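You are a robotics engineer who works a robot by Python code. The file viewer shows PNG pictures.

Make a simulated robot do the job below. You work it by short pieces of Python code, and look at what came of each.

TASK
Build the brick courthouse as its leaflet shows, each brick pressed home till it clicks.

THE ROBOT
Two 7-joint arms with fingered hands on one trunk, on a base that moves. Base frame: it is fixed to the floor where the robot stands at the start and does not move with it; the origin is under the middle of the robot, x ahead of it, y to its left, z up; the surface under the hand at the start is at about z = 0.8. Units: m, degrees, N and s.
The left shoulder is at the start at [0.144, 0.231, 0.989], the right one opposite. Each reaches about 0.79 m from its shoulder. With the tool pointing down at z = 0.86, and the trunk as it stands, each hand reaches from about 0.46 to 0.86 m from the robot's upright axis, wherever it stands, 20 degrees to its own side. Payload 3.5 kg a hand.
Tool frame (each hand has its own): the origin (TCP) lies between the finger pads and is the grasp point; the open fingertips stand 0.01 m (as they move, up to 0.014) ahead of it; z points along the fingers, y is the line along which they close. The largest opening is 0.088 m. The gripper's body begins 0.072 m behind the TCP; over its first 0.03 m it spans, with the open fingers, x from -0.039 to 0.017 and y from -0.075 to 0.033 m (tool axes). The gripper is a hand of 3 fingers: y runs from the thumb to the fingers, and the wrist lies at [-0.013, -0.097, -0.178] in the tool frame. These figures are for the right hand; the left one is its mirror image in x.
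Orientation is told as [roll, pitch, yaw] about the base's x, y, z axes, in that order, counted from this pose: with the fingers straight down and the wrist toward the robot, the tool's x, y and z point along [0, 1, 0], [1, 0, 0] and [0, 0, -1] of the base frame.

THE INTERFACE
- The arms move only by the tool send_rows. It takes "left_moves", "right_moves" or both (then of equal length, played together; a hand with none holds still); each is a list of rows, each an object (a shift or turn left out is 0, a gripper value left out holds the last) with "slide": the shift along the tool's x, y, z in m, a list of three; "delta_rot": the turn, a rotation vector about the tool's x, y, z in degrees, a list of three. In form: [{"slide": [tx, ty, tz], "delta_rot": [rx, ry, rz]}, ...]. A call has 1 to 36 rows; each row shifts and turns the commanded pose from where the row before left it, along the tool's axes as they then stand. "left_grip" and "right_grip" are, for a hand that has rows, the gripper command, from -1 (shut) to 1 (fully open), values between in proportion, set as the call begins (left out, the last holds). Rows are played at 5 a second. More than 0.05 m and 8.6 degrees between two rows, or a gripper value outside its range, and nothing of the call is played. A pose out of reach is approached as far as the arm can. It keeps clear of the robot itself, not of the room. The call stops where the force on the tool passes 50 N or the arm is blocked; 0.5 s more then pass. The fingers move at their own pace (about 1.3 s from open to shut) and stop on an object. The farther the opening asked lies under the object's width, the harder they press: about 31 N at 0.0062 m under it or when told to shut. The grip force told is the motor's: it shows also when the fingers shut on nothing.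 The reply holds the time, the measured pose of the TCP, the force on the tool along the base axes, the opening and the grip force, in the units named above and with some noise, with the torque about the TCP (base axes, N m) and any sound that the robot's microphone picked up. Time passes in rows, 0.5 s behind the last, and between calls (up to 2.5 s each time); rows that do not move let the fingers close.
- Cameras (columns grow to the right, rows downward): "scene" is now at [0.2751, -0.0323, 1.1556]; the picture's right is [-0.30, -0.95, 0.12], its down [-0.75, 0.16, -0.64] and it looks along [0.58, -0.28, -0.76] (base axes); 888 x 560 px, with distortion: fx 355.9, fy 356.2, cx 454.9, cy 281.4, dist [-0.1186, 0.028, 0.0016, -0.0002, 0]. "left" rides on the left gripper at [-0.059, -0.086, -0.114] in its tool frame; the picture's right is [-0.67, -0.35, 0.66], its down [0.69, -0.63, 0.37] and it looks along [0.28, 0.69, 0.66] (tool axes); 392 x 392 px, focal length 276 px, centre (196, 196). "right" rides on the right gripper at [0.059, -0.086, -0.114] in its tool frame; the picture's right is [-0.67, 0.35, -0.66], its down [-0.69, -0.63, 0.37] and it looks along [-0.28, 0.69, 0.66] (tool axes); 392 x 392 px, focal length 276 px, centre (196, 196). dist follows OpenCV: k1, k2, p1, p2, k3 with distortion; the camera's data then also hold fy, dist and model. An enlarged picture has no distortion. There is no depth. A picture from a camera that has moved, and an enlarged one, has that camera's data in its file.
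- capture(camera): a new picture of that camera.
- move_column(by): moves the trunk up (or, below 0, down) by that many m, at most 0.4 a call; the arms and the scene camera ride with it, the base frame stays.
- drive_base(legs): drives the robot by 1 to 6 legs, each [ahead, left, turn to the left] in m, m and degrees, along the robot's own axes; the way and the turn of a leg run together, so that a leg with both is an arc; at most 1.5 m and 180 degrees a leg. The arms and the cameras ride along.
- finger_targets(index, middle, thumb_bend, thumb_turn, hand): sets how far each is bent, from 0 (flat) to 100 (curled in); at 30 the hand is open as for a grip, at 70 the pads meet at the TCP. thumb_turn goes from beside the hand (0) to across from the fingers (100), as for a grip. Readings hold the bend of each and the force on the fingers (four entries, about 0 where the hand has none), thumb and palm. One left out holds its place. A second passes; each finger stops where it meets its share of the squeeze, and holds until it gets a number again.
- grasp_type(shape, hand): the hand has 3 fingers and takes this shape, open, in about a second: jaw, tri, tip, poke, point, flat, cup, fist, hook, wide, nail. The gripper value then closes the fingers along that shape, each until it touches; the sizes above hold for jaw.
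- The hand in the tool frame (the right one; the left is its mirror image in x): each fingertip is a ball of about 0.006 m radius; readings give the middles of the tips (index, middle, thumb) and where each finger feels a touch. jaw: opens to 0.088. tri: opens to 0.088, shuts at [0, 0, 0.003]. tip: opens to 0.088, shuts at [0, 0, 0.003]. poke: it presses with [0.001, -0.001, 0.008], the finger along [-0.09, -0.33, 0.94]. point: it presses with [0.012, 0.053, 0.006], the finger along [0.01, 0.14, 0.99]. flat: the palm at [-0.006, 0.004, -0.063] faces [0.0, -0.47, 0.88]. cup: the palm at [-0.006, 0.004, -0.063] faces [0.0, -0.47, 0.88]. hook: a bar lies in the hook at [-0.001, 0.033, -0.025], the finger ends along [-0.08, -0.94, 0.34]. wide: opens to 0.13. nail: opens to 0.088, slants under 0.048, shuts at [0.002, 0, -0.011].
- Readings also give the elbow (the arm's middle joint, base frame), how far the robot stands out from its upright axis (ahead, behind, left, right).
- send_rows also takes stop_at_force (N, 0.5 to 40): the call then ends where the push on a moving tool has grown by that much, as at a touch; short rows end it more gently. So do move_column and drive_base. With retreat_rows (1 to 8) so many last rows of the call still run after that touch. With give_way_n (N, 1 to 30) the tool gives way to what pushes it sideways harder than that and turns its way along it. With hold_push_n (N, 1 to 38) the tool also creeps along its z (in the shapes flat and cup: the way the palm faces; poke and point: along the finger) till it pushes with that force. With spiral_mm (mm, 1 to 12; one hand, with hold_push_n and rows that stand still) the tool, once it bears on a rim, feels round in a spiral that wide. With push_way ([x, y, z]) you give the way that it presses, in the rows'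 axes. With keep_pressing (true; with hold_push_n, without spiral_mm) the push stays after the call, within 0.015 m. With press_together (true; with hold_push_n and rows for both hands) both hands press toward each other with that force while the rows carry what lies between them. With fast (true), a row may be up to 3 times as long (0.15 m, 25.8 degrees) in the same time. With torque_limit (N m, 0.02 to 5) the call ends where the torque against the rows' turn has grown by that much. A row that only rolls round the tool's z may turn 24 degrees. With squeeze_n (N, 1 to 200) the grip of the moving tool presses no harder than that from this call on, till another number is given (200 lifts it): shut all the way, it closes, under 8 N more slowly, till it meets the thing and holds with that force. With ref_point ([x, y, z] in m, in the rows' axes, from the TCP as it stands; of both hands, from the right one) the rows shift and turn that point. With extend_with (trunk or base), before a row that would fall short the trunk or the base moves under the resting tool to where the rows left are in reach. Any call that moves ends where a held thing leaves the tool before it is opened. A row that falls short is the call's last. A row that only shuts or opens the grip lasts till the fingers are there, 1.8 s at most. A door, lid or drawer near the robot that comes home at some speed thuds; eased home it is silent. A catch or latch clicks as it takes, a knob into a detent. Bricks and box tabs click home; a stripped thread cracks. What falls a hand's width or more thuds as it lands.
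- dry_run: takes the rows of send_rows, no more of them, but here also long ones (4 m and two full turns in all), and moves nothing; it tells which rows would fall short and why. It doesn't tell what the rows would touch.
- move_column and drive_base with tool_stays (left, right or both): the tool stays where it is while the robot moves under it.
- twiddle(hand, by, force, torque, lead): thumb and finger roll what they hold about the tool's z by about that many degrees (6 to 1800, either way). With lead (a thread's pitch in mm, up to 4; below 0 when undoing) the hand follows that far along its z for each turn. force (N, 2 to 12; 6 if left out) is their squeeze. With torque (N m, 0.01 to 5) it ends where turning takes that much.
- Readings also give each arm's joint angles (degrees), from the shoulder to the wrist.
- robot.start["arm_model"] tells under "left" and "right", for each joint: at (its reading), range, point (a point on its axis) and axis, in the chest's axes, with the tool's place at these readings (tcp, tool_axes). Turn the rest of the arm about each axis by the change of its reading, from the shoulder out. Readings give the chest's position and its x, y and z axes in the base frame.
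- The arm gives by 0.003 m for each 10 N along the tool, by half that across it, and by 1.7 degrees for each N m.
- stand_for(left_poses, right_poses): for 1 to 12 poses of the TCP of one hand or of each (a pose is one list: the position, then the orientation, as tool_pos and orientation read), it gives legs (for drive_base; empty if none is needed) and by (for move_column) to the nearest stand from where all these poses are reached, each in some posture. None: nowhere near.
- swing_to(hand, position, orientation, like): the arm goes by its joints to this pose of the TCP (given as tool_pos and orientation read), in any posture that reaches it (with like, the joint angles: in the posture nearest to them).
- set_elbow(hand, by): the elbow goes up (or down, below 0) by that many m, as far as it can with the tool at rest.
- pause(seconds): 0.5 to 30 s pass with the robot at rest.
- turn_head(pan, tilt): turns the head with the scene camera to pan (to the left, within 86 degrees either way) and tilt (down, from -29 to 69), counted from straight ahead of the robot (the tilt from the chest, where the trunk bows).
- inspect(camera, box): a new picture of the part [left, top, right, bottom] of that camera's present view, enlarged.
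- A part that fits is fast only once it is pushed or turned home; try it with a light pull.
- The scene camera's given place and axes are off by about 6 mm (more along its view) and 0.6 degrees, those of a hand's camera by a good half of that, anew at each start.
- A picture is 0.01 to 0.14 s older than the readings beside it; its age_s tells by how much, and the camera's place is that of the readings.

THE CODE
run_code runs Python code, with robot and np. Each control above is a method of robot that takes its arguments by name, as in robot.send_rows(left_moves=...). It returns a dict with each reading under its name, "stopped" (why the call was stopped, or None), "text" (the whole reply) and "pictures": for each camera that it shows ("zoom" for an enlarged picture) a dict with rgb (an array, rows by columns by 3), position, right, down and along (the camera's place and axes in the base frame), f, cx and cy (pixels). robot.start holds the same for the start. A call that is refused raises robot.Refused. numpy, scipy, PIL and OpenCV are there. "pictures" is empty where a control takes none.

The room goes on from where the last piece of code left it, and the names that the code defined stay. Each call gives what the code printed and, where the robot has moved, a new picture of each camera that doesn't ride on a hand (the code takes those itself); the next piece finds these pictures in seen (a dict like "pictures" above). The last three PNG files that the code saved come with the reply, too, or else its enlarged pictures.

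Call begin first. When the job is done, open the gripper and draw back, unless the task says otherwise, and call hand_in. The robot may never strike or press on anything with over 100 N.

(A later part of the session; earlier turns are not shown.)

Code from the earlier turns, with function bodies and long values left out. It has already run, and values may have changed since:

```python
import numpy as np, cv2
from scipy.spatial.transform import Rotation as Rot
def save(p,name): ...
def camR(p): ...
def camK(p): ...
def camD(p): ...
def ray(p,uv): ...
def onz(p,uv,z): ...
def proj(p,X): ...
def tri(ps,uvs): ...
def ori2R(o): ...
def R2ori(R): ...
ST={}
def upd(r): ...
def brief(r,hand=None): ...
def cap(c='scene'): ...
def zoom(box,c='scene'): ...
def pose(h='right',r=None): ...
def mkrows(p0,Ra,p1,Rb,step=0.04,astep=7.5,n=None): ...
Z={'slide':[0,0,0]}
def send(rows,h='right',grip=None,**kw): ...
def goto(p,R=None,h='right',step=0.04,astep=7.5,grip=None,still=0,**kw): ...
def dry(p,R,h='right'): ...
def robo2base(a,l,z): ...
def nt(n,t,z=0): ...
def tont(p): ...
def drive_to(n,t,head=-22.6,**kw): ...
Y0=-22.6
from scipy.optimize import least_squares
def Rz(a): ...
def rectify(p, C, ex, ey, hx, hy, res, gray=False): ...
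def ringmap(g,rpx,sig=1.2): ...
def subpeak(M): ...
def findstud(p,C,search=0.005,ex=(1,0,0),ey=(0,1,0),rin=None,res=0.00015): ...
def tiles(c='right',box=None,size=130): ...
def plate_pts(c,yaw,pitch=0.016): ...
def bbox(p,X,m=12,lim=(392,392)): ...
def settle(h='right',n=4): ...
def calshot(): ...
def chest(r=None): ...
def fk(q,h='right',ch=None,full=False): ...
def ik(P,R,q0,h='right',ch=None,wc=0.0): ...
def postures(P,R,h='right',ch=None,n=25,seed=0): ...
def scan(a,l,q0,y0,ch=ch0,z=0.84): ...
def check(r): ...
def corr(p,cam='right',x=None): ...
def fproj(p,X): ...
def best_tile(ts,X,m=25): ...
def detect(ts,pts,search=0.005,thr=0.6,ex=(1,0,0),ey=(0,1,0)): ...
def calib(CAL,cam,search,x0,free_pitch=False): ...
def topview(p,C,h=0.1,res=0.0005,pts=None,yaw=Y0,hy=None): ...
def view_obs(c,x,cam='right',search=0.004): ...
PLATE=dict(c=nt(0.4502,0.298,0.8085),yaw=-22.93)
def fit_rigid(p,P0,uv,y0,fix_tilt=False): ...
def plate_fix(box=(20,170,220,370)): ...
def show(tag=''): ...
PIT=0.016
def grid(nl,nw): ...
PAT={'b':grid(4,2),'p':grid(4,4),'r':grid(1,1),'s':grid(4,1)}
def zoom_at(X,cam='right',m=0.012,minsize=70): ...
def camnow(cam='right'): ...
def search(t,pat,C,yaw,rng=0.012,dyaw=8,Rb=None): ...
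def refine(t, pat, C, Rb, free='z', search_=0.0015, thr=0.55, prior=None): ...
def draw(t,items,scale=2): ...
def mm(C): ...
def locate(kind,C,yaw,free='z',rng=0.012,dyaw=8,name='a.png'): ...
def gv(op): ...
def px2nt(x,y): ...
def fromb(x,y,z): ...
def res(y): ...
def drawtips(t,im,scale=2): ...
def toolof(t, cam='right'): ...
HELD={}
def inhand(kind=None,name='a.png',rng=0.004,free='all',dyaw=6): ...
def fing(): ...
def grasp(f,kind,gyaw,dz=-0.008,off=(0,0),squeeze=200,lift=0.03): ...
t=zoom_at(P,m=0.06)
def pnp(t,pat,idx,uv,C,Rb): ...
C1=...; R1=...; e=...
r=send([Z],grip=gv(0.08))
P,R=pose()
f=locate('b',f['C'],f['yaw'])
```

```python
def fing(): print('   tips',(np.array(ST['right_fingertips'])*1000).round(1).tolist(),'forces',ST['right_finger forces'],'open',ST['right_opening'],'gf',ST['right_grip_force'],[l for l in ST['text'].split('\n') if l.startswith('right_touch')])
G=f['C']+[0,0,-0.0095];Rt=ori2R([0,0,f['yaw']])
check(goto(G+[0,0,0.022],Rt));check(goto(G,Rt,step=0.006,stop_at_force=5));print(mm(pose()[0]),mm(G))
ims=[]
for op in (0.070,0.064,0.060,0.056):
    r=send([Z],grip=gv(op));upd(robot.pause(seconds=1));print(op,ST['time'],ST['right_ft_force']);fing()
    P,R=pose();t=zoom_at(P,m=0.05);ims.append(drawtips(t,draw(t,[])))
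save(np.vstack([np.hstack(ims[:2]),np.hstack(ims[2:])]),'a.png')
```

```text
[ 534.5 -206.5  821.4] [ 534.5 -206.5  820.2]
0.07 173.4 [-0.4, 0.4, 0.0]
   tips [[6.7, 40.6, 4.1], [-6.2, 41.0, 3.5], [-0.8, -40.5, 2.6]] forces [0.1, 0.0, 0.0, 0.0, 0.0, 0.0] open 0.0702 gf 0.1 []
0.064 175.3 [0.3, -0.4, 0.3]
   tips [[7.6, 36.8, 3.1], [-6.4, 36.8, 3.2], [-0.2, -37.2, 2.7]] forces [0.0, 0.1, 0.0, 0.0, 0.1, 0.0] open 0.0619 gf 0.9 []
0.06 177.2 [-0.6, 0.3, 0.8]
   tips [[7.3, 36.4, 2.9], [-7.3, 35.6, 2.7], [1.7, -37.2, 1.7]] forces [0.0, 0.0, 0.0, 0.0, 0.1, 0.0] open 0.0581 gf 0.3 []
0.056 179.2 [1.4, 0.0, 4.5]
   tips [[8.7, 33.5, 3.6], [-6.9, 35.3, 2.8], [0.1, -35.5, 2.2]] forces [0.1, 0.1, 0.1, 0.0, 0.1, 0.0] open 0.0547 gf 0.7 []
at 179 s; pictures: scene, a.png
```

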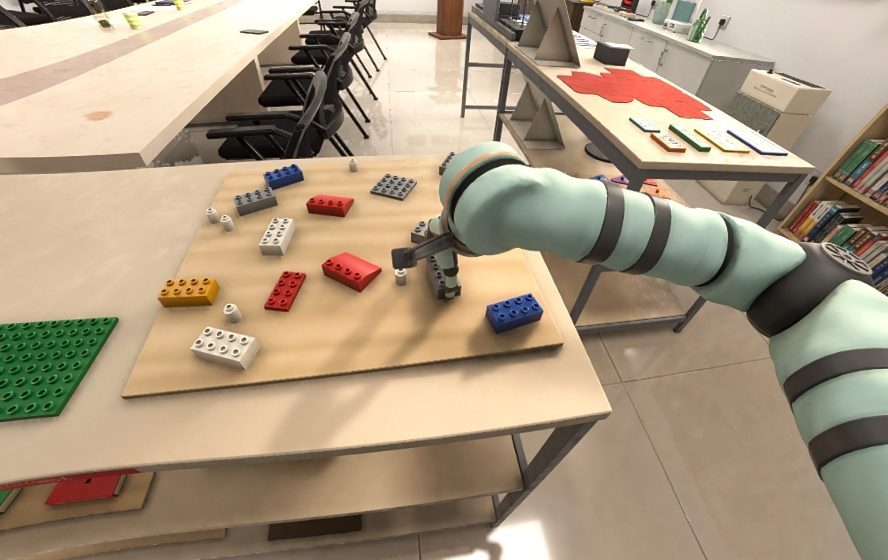

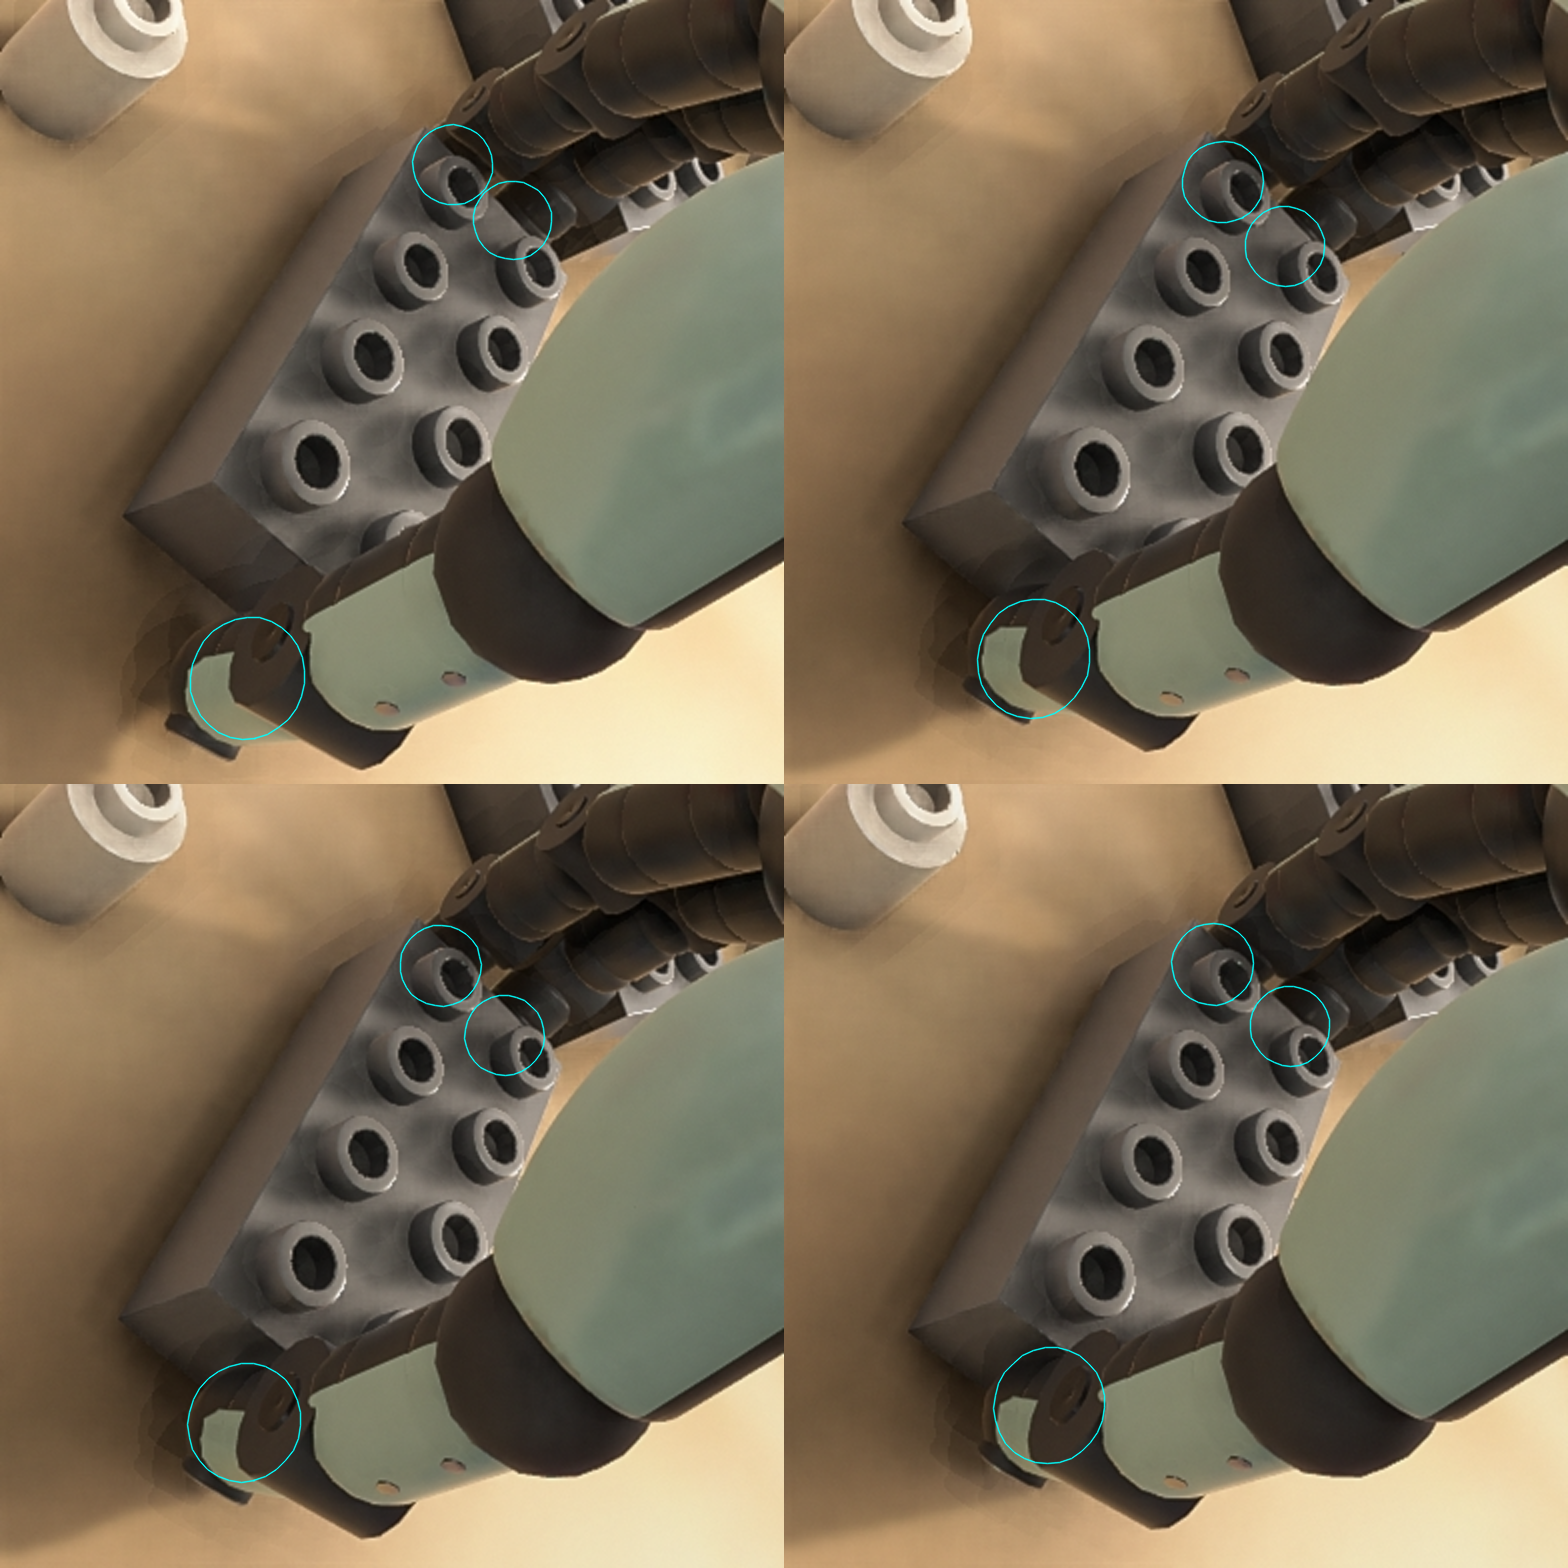

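```python
P,R=pose();HELD.update(kind='b',c=R.T@(f['C']-P),R=R.T@f['R'])
fh=inhand()
ims=[]
for op in (0.052,0.048,0.040,0.0):
    r=send([Z],grip=gv(op));upd(robot.pause(seconds=1));print(op,ST['time'],ST['right_ft_force'],mm(pose()[0]),ST['right_bend']);fing()
    fh=inhand()
    P,R=pose();t=zoom_at(P,m=0.05);ims.append(drawtips(t,draw(t,[])))
save(np.vstack([np.hstack(ims[:2]),np.hstack(ims[2:])]),'a.png')
```

```text
in hand c [-0.35  1.96 -7.2 ] tilt [ 0.34 -0.27] yaw 9.14 n 7 err 0.01 0.02
0.052 181.1 [2.5, 0.1, 5.3] [ 534.9 -206.6  822.2] [45.0, 45.0, 48.0, 100.0]
   tips [[7.9, 33.4, 3.5], [-7.5, 34.8, 2.7], [0.7, -33.5, 1.7]] forces [0.0, 0.1, 0.0, 0.0, 0.0, 0.0] open 0.0523 gf 4.9 []
in hand c [-0.62  2.89 -7.2 ] tilt [ 0.36 -0.25] yaw 7.86 n 7 err 0.009 0.03
0.048 182.9 [0.7, 0.4, 3.0] [ 533.  -206.8  820.4] [47.0, 47.0, 52.0, 100.0]
   tips [[7.5, 30.3, 2.5], [-8.0, 31.5, 2.8], [-0.9, -33.1, 2.6]] forces [0.1, 0.0, 0.1, 0.1, 0.1, 0.0] open 0.0472 gf 8.5 []
in hand c [-1.72  1.82 -7.07] tilt [ 0.08 -0.24] yaw 8.06 n 7 err 0.026 0.11
0.04 184.7 [1.1, -0.1, 2.7] [ 533.  -206.8  820.4] [48.0, 48.0, 51.0, 100.0]
   tips [[6.9, 30.2, 2.3], [-7.5, 31.0, 3.5], [-0.7, -32.2, 3.1]] forces [0.0, 0.0, 0.0, 0.1, 0.1, 0.0] open 0.0453 gf 30.8 []
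in hand c [-1.79  1.16 -7.11] tilt [ 0.37 -0.22] yaw 7.89 n 7 err 0.026 0.13
0.0 186.2 [1.3, 0.7, 3.5] [ 533.1 -206.8  820.6] [48.0, 48.0, 55.0, 100.0]
   tips [[8.9, 30.2, 3.9], [-8.5, 31.7, 3.4], [-0.8, -32.9, 2.7]] forces [0.0, 0.0, 0.0, 0.1, 0.0, 0.0] open 0.0389 gf 30.4 []
in hand c [-2.26  1.59 -6.87] tilt [ 0.31 -0.12] yaw 7.54 n 7 err 0.023 0.08
at 186 s; pictures: scene, a.png
```

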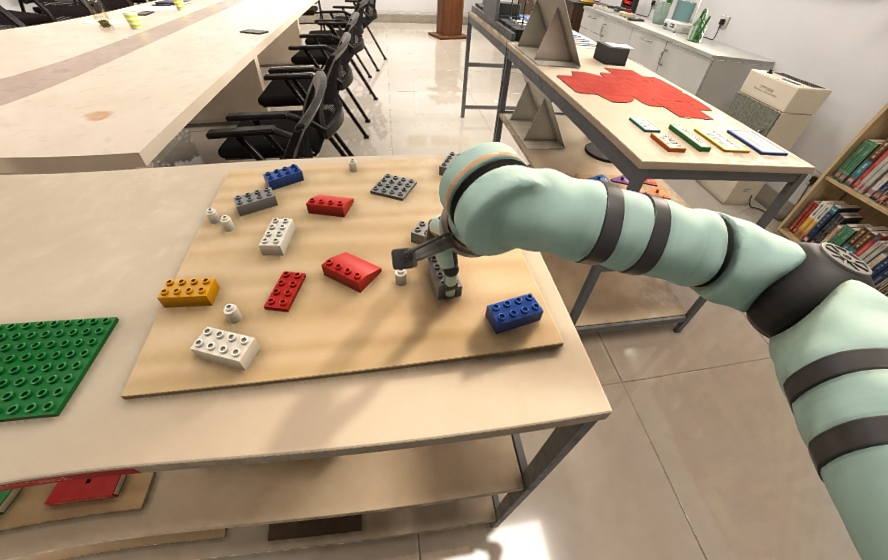

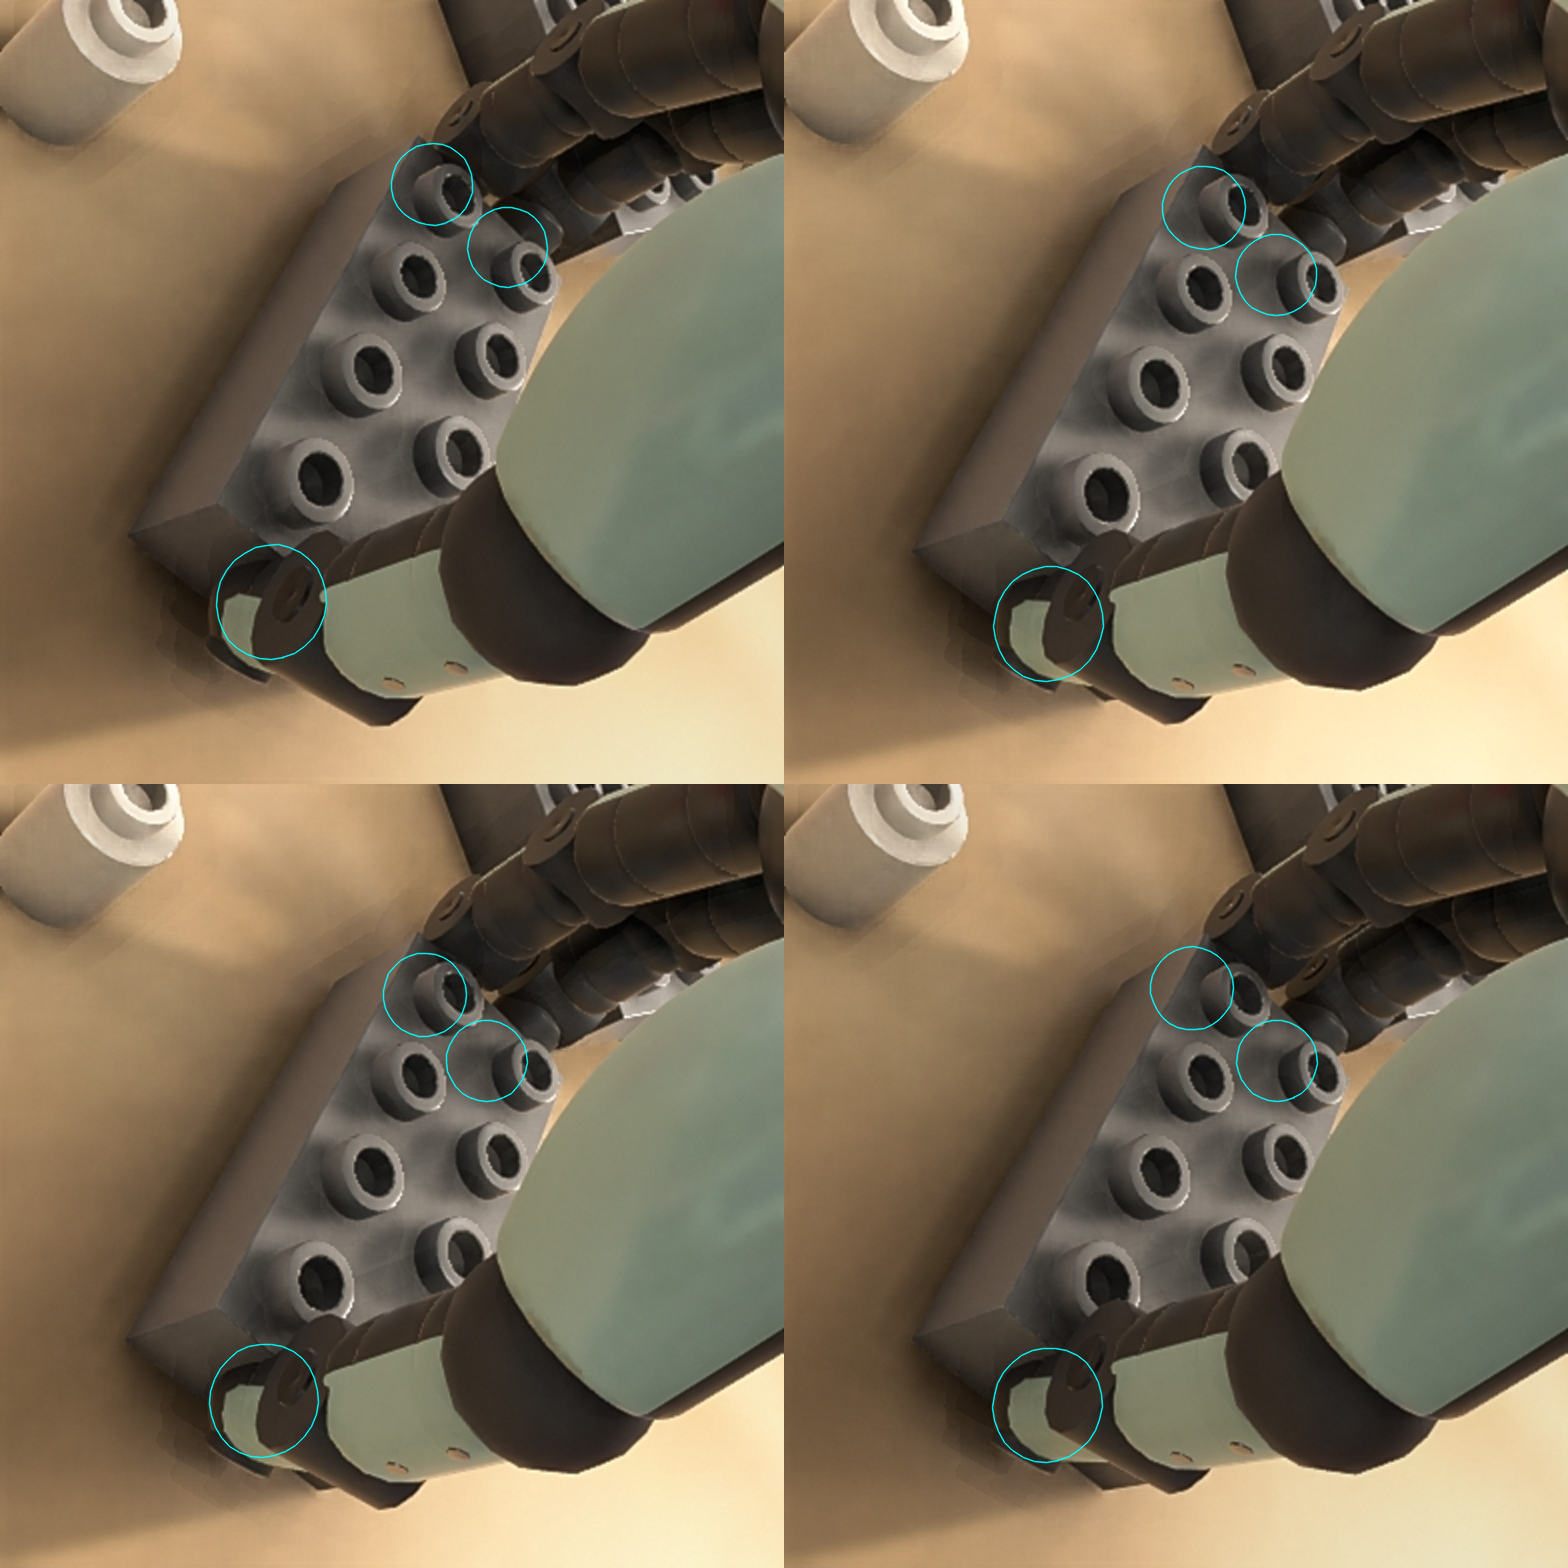

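```python
P,R=pose();r=goto(P+[0,0,0.02],step=0.005);brief(r,'right');fing();fh=inhand()
upd(robot.pause(seconds=2));fing();fh=inhand()
save(zoom([390,220,490,320]),'b.png')
```

```text
t=187.3 stop=None
 right: pos=[0.413, -0.3963, 0.8399] ori=[-0.4, -0.1, -16.5] F=[-0.2, -0.2, -0.1] M=[0.0, 0.01, 0.02] open=0.039 gf=31.2
  >right joints allow a turn about the tool's z of: [90.0, -130.0]
   tips [[8.9, 30.2, 3.9], [-8.5, 31.7, 3.4], [-0.8, -32.9, 2.7]] forces [17.9, 16.3, 0.0, 0.0, 34.2, 0.0] open 0.039 gf 31.2 ['right_touch: [[0.0078, 0.0297, 0.0027], [-0.0083, 0.0308, 0.0042], [-0.0009, -0.0333, 0.0028]]']
in hand c [-2.29  1.69 -6.78] tilt [ 0.57 -0.08] yaw 7.49 n 7 err 0.029 0.1
   tips [[8.9, 30.2, 3.9], [-8.5, 31.7, 3.4], [-0.8, -32.9, 2.7]] forces [17.9, 16.1, 0.1, 0.0, 34.1, 0.1] open 0.039 gf 31.4 ['right_touch: [[0.0075, 0.0295, 0.0026], [-0.0086, 0.0309, 0.0055], [-0.0012, -0.0328, 0.0029]]']
in hand c [-2.3   1.69 -6.78] tilt [ 0.58 -0.08] yaw 7.49 n 7 err 0.03 0.1
at 189 s; pictures: scene, a.png, b.png
```

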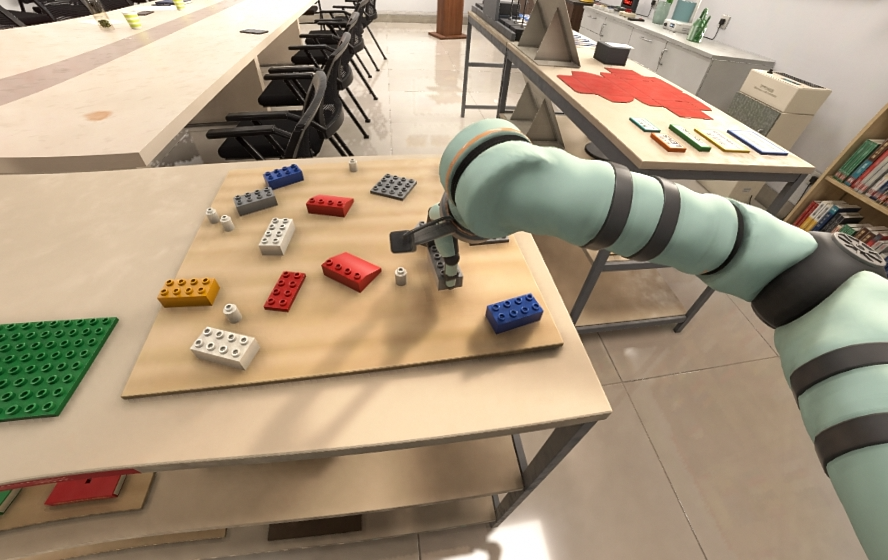

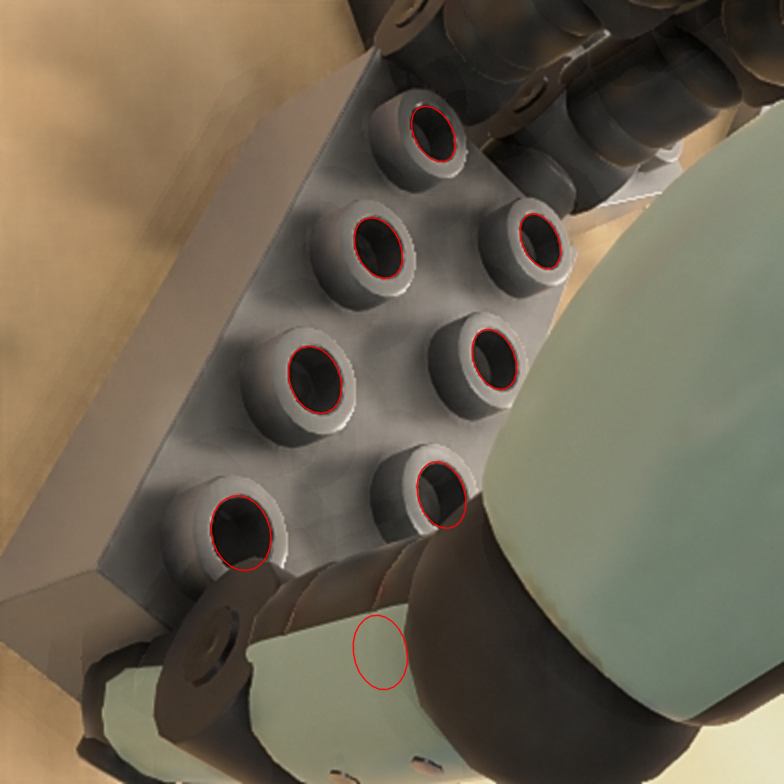

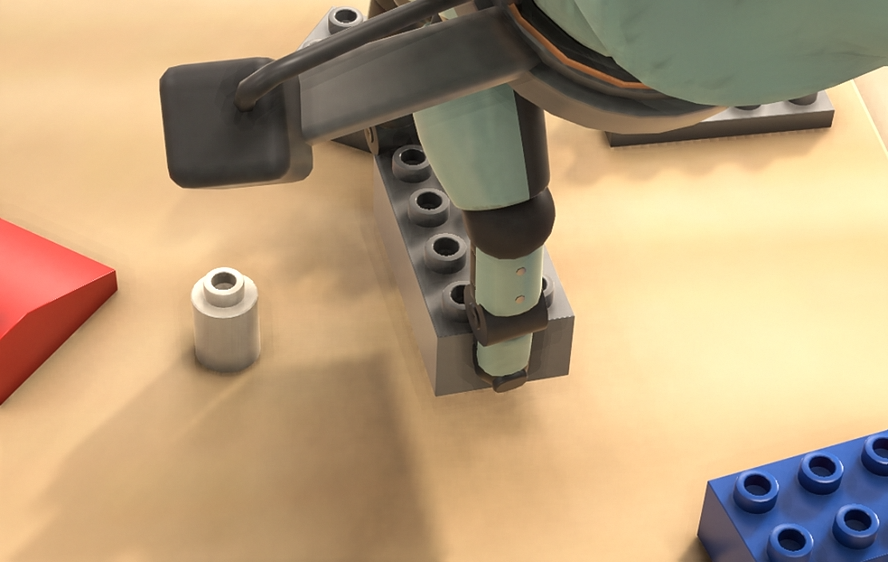

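```python
lib9 = r'''
HB=0.0192;HP=0.0064;HS=0.0043
HM=np.zeros((10,8));HASSTUD=np.ones((10,8),bool)
def local(i,j,h): return np.array([(j-3.5)*PIT,-(i-4.5)*PIT,h])
def structure(): return np.array([local(i,j,HM[i,j]) for i in range(10) for j in range(8) if HASSTUD[i,j]])
PL=dict(C=None,R=None)
def visible(t,X):
    # drop studs hidden behind what is built
    o=PL['R'].T@(t['position']-PL['C']);out=[]
    for x in X:
        s=np.linspace(0.004,0.09,44)[:,None]*(o-x)/np.linalg.norm(o-x)+x
        i=np.round(4.5-s[:,1]/PIT).astype(int);j=np.round(s[:,0]/PIT+3.5).astype(int);k=(i>=0)&(i<10)&(j>=0)&(j<8)
        out.append(not (s[k,2]<HM[i[k],j[k]]-HS+0.001).any())
    return np.array(out)
def see_plate(box=(0,130,262,392),name=None,first=0.0035,t=None):
    t=t or corr(zoom(box,'right'));S=structure();S=S[visible(t,S)]
    f=refine(t,S,PL['C'],PL['R'],'all',first,0.62,prior=[0.02,0.02,0.02,0.3,0.3,0.1])
    f=refine(t,S,f['C'],f['R'],'all',0.001,0.6,prior=[0.001,0.001,0.001,0.1,0.1,0.01])
    f['t']=t;f['S']=S
    if name: save(draw(t,[(S[f['k']],f['C'],f['R'],(255,0,0))]),name)
    return f
def measure(tg,name='a.png',free='all',quiet=False,box=(0,130,262,392)):
    # tg: i,j (middle), top (height of its stud tops over the plate's stud tops), yaw (of its long axis on the plate)
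    fp=see_plate(box);pat=PAT[HELD['kind']];P,R=toolof(fp['t'])
    t=zoom_at(pat@(R@HELD['R']).T+P+R@HELD['c'],m=0.010)
    s,C1,R1=search(t,pat,P+R@HELD['c'],0,0.004,4,Rb=R@HELD['R'])
    fb=refine(t,pat,C1,R1,free);HELD.update(c=R.T@(fb['C']-P),R=R.T@fb['R'])
    T=fp['C']+fp['R']@local(tg['i'],tg['j'],tg['top']);RT=fp['R']@Rz(tg['yaw'])
    B=fb['C']-fb['R'][:,2]*(tg['H']+HS);TB=T-RT[:,2]*(tg['H']+HS)
    e=fp['R'].T@(B-TB);er=np.degrees(Rot.from_matrix(fp['R'].T@fb['R']@RT.T@fp['R']).as_rotvec())
    if not quiet: print(f"err n,t,z {(e*1000).round(2)} rot {er.round(2)} | hand c {(HELD['c']*1000).round(1)} | studs {len(fp['k'])}/{len(fb['k'])} fit {fp['err']:.3f}/{fb['err']:.3f} plate {mm(fp['C'])} {fp['yaw']-Y0:.2f} F {ST['right_ft_force']}")
    if name: save(draw(fp['t'],[(fp['S'][fp['k']],fp['C'],fp['R'],(255,0,0)),(pat,fb['C'],fb['R'],(255,255,0))]),name)
    return dict(e=e,er=er,P=P,R=R,B=B,TB=TB,RT=RT,fb=fb,fp=fp)
def correct(m,gap,rot=True,gain=1.0,**kw):
    dR=m['RT']@m['fb']['R'].T if rot else np.eye(3)
    want=m['TB']+np.array([0,0,gap]);P1=want+dR@(m['P']-m['B']);P1=m['P']+(P1-m['P'])*gain
    return send(mkrows(m['P'],m['R'],P1,dR@m['R'],0.008,4),**kw)
def hoverpose(tg,gap):
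    T=PL['C']+PL['R']@local(tg['i'],tg['j'],tg['top']+gap);R=PL['R']@Rz(tg['yaw'])@HELD['R'].T
    return T-R@HELD['c'],R
'''
exec(lib9); open('lib9.py','w').write(lib9)
PL.update(C=PLATE['c'].copy(),R=Rz(PLATE['yaw']))
P,R=pose();check(goto([P[0],P[1],0.91]))
drive_to(-0.14,0.35)
tg=dict(i=2.5,j=5.5,top=HB,H=HB,yaw=90)
P1,R1=hoverpose(tg,0.04);print(mm(P1),R2ori(R1)-[0,0,Y0],mm(pose()[0]))
check(goto([*pose()[0][:2],0.90],R1));check(goto(P1,R1));print(ST['right_joint angles'])
P1,R1=hoverpose(tg,0.014);check(goto(P1,R1,step=0.01));settle()
m=measure(tg)
```

```text
base n,t [-0.1452  0.3447] -22.3 None
[480.1 328.3 860.9] [-0.3577 -0.5894 88.2587] [471.7 271.1 910. ]
[94.2, 38.8, -41.0, 76.0, 124.2, -98.5, -4.5]
err n,t,z [ 0.89 -1.88 13.65] rot [ 0.03 -0.77 -0.13] | hand c [-2.2  1.4 -7. ] | studs 35/7 fit 0.021/0.029 plate [450.6 299.6 809.2] -0.25 F [0.6, -0.4, -0.9]
at 199 s; pictures: scene, a.png
```

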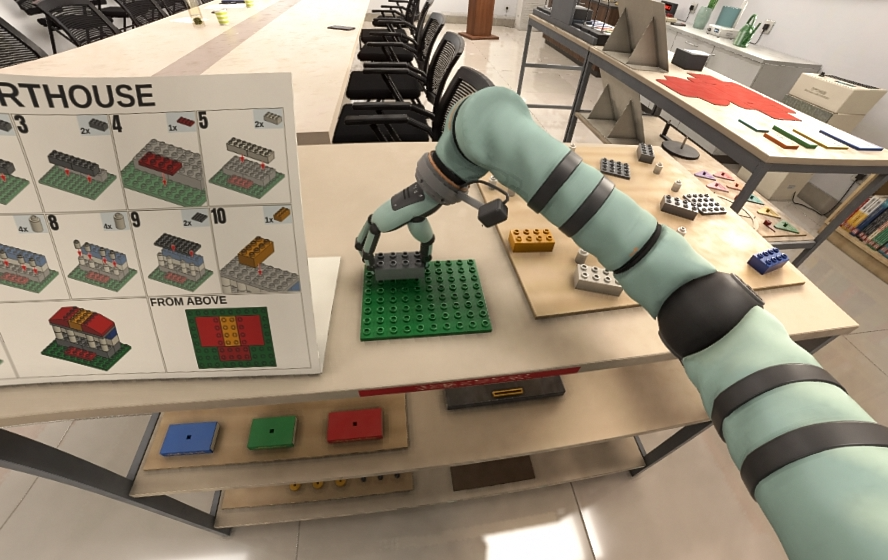

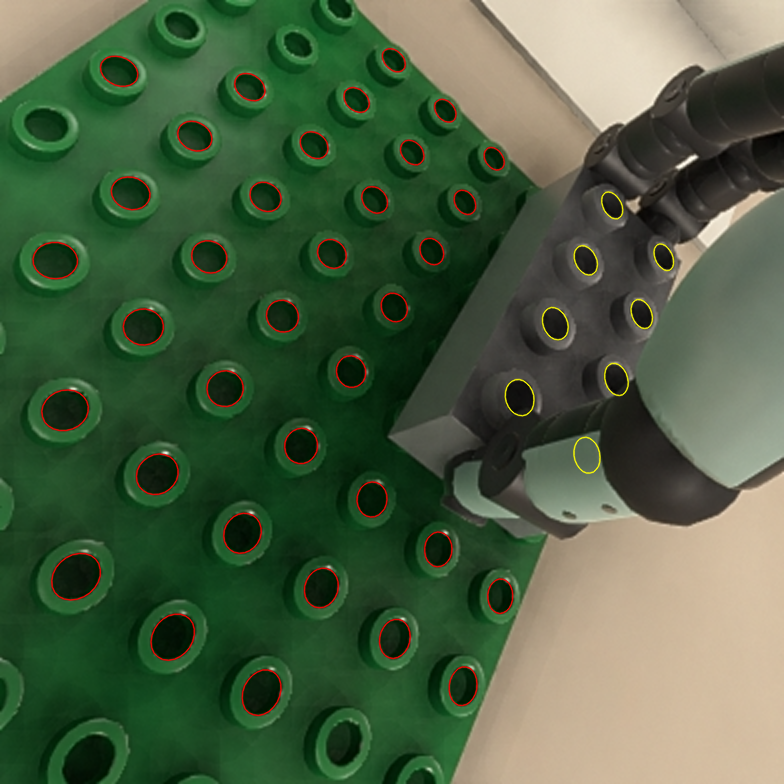

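```python
for k in range(4):
    correct(m,0.0075);settle();m=measure(tg)
    if np.abs(m['e'][:2]).max()<0.0005 and np.abs(m['er']).max()<0.6: break
```

```text
err n,t,z [-0.14  0.15  6.93] rot [-0.03 -0.19 -0.15] | hand c [-2.1  1.3 -7.1] | studs 36/7 fit 0.028/0.029 plate [451.6 298.1 808.4] -0.32 F [-0.3, -0.4, -0.5]
at 200 s; pictures: scene, a.png
```

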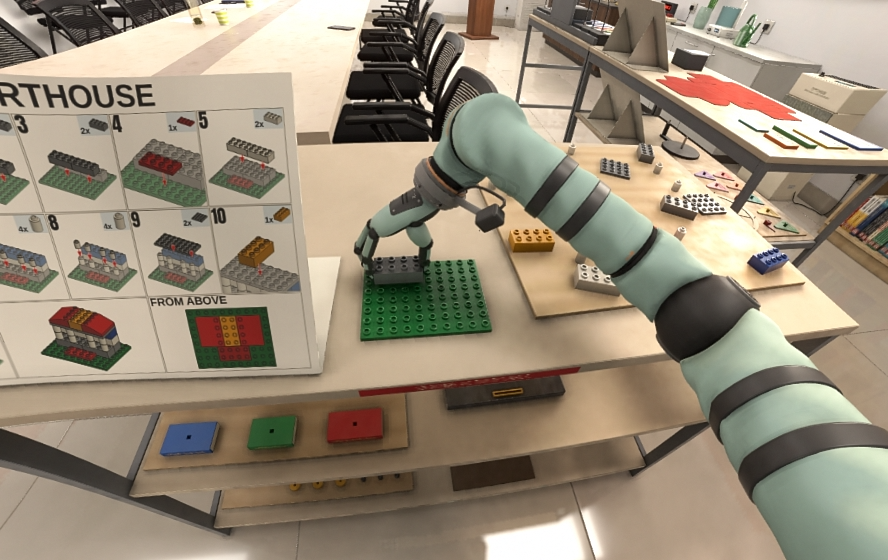

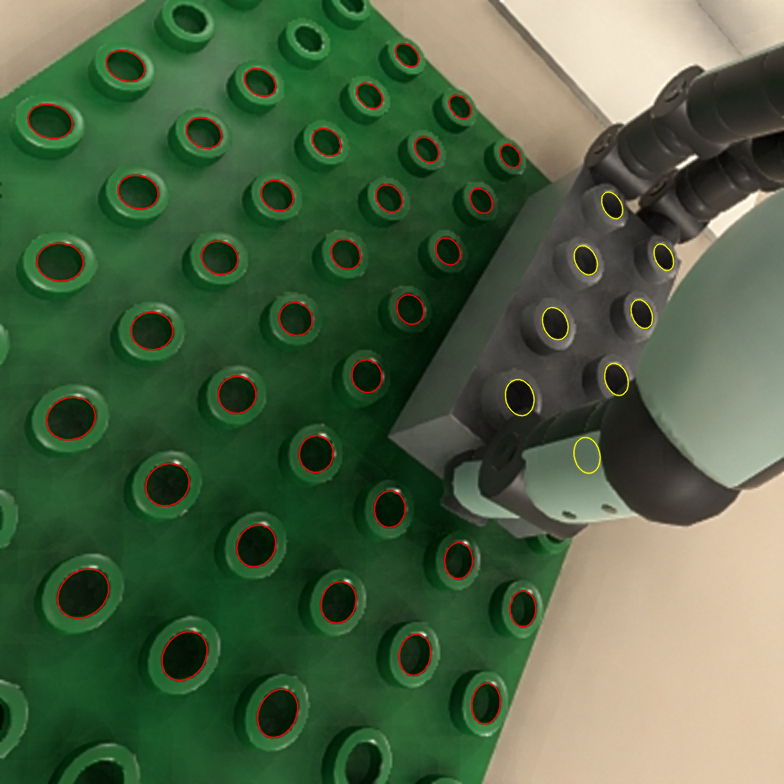

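```python
def down(d,step=0.002,**kw):
    P,R=pose();return send(mkrows(P,R,P-[0,0,d],R,step),**kw)
r=down(0.009,0.0015,stop_at_force=4);brief(r,'right');m=measure(tg)
```

```text
t=201.7 stop=stopped in row 5 (right hand): the force on the tool changed by as much as was asked; the commanded pose now lies on the row's line, as far along as the tool got
 right: pos=[0.5712, 0.1208, 0.8235] ori=[-0.1, -0.6, 65.7] F=[0.7, 0.1, -0.1] M=[0.0, 0.01, 0.0] open=0.0387 gf=31.6
  >right joints allow a turn about the tool's z of: [170.0, -50.0]
  >stopped in row 5 (right hand): the force on the tool changed by as much as was asked; the commanded pose now lies on the row's line, as far along as the tool got
err n,t,z [0.43 0.52 3.03] rot [-0.12 -0.52 -0.23] | hand c [-2.3  1.3 -7.1] | studs 35/7 fit 0.029/0.034 plate [450.9 299.6 808.5] -0.02 F [0.7, 0.1, -0.1]
at 202 s; pictures: scene, a.png
```

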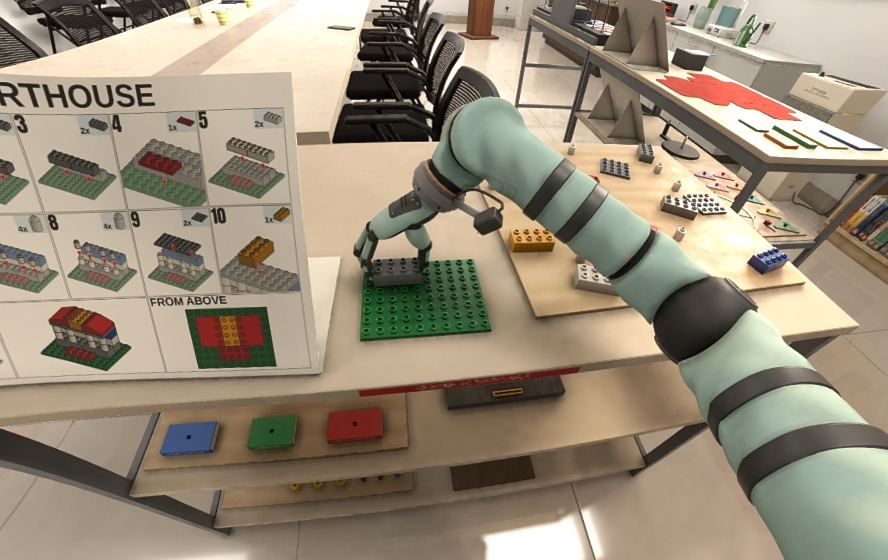

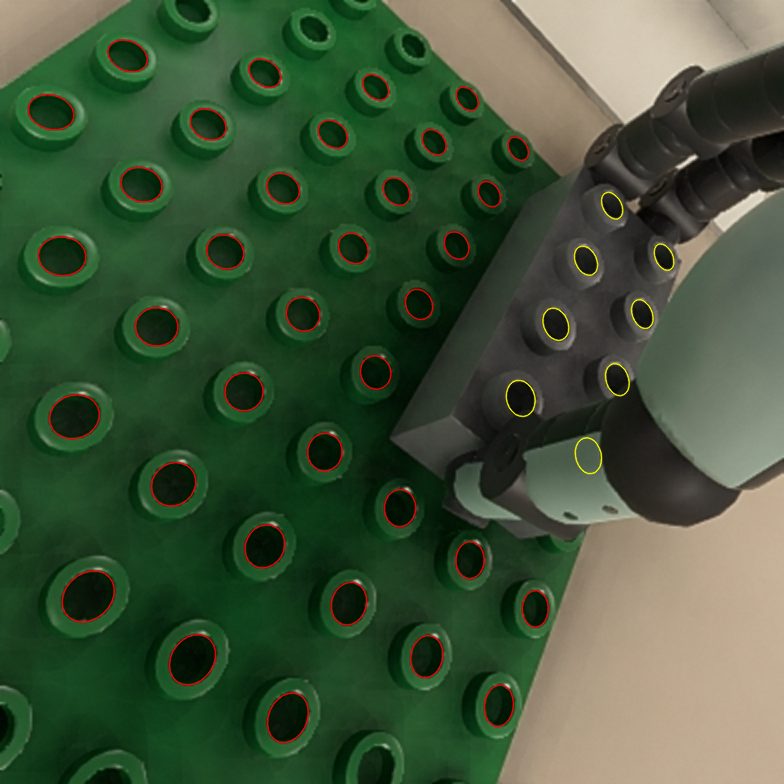

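```python
for F in (10,18,26):
    r=send([Z]*6,hold_push_n=F);brief(r,'right');m=measure(tg)
    if 'click' in r['text']: break
print(r.keys())
```

```text
t=203.1 stop=None
 right: pos=[0.5704, 0.1214, 0.8212] ori=[0.0, -0.6, 65.8] F=[0.3, -0.4, 8.3] M=[-0.04, -0.02, -0.01] open=0.039 gf=31.2
  >right joints allow a turn about the tool's z of: [170.0, -50.0]
err n,t,z [0.24 0.21 3.05] rot [-0.28 -0.89 -0.15] | hand c [-2.3  1.  -8.1] | studs 35/6 fit 0.025/0.011 plate [450.  299.4 808.5] 0.12 F [0.3, -0.4, 8.3]
t=204.5 stop=None
 right: pos=[0.5716, 0.1217, 0.8209] ori=[-0.2, -0.7, 65.7] F=[-1.1, -1.3, 15.1] M=[-0.02, 0.01, -0.07] open=0.039 gf=30.7
  >right joints allow a turn about the tool's z of: [170.0, -50.0]
err n,t,z [0.28 0.26 2.78] rot [-0.22 -1.39 -0.19] | hand c [-2.5  1.  -8.6] | studs 35/6 fit 0.028/0.017 plate [452.  299.4 809.2] 0.09 F [-1.1, -1.3, 15.1]
t=205.9 stop=None
 right: pos=[0.571, 0.1214, 0.8182] ori=[-0.2, -0.8, 65.7] F=[0.2, -2.7, 24.8] M=[-0.01, 0.03, -0.11] open=0.039 gf=31.0
  >right joints allow a turn about the tool's z of: [170.0, -60.0]
  >heard: click
err n,t,z [ 0.35  0.37 -0.24] rot [-0.04 -0.61 -0.15] | hand c [-2.8  0.9 -9. ] | studs 34/7 fit 0.030/0.024 plate [450.1 300.7 809.5] 0.03 F [0.2, -2.7, 24.8]
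dict_keys(['stopped', 'text', 'time', 'left_tool_pos', 'left_orientation', 'left_ft_force', 'left_mean force', 'left_moment', 'left_opening', 'left_grip_force', 'left_shape', 'left_bend', 'left_finger forces', 'left_fingertips', 'left_joint angles', 'left_elbow', 'right_tool_pos', 'right_orientation', 'right_ft_force', 'right_mean force', 'right_moment', 'right_opening', 'right_grip_force', 'right_shape', 'right_bend', 'right_finger forces', 'right_fingertips', 'right_touch', 'right_joint angles', 'right_elbow', "right joints allow a turn about the tool's z of", 'trunk travel left (down, up)', 'robot x, y, heading', 'stands out', 'chest position', 'chest axes', 'head pan, tilt', 'heard', 'pictures'])
at 206 s; pictures: scene, a.png
```

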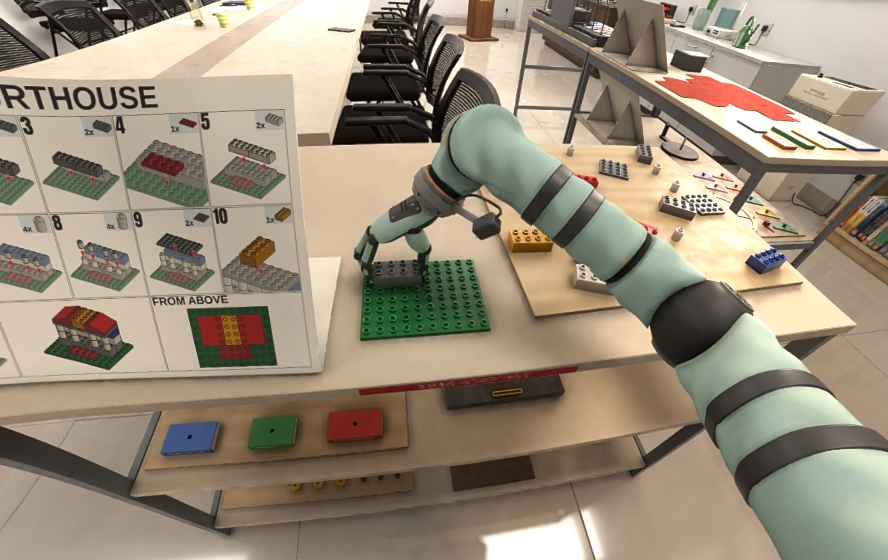

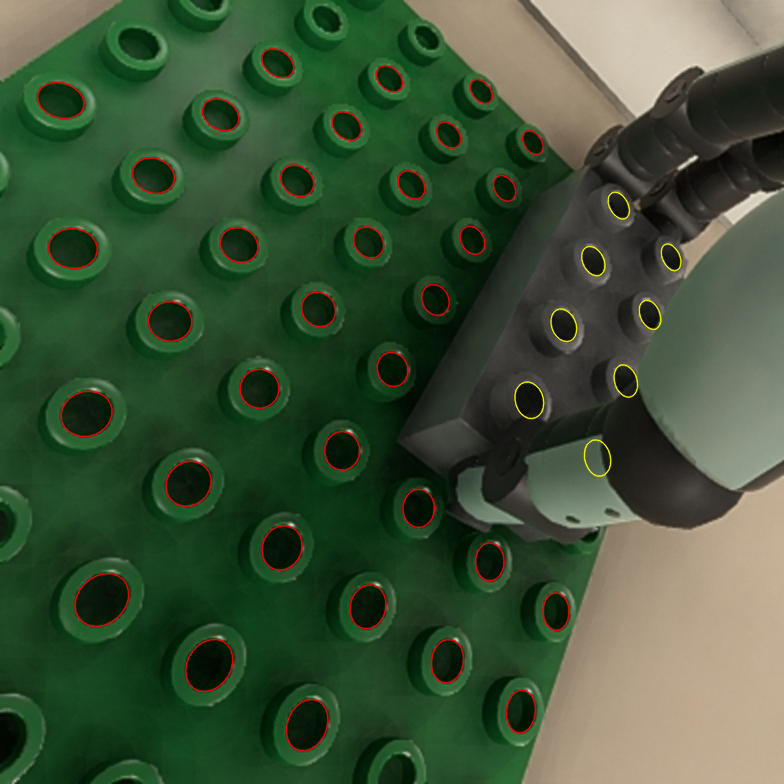

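```python
def built(i0,i1,j0,j1,top): HM[i0:i1+1,j0:j1+1]=top
def release(op,up=0.04):
    r=upd(robot.pause(seconds=0.5));print('F before release',r['right_ft_force'])
    r=send([Z],grip=gv(op));r=upd(robot.pause(seconds=0.5));print('opened',r['right_opening'],r['right_ft_force'],r.get('heard'))
    P,R=pose();r=check(send(mkrows(P,R,P+[0,0,0.012],R,0.004)+mkrows(P,R,P+[0,0,up-0.012],R,0.015)));print('lifted',r['right_ft_force'],r.get('heard'))
def verify(tg,kind,name='a.png',free='all'):
    settle();fp=see_plate();PL.update(C=fp['C'],R=Rz(fp['yaw']));pat=PAT[kind]
    T=fp['C']+fp['R']@local(tg['i'],tg['j'],tg['top']);RT=fp['R']@Rz(tg['yaw'])
    t=zoom_at(pat@RT.T+T,m=0.012);s,C1,R1=search(t,pat,T,0,0.005,6,Rb=RT);fb=refine(t,pat,C1,R1,free)
    e=fp['R'].T@(fb['C']-T);er=np.degrees(Rot.from_matrix(fp['R'].T@fb['R']@RT.T@fp['R']).as_rotvec())
    print(f"seat err {(e*1000).round(2)} rot {er.round(2)} studs {len(fp['k'])}/{len(fb['k'])} fit {fp['err']:.3f}/{fb['err']:.3f} plate {mm(fp['C'])} {fp['yaw']-Y0:.2f}")
    save(draw(fp['t'],[(fp['S'][fp['k']],fp['C'],fp['R'],(255,0,0)),(pat,fb['C'],fb['R'],(255,255,0))]),name)
    return dict(e=e,er=er,fb=fb,fp=fp)
release(0.08,0.03);built(1,4,5,6,HB);v=verify(tg,'b')
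save(zoom([345,225,505,345]),'b.png')
```

```text
F before release [0.5, -3.6, 24.7]
opened 0.0813 [0.1, 0.3, 1.9] None
lifted [-0.3, -0.7, -0.9] None
seat err [ 0.15  0.32 -0.31] rot [ 0.14 -0.39  0.04] studs 43/7 fit 0.027/0.022 plate [453.2 302.  808.2] 2.28
at 211 s; pictures: scene, a.png, b.png
```

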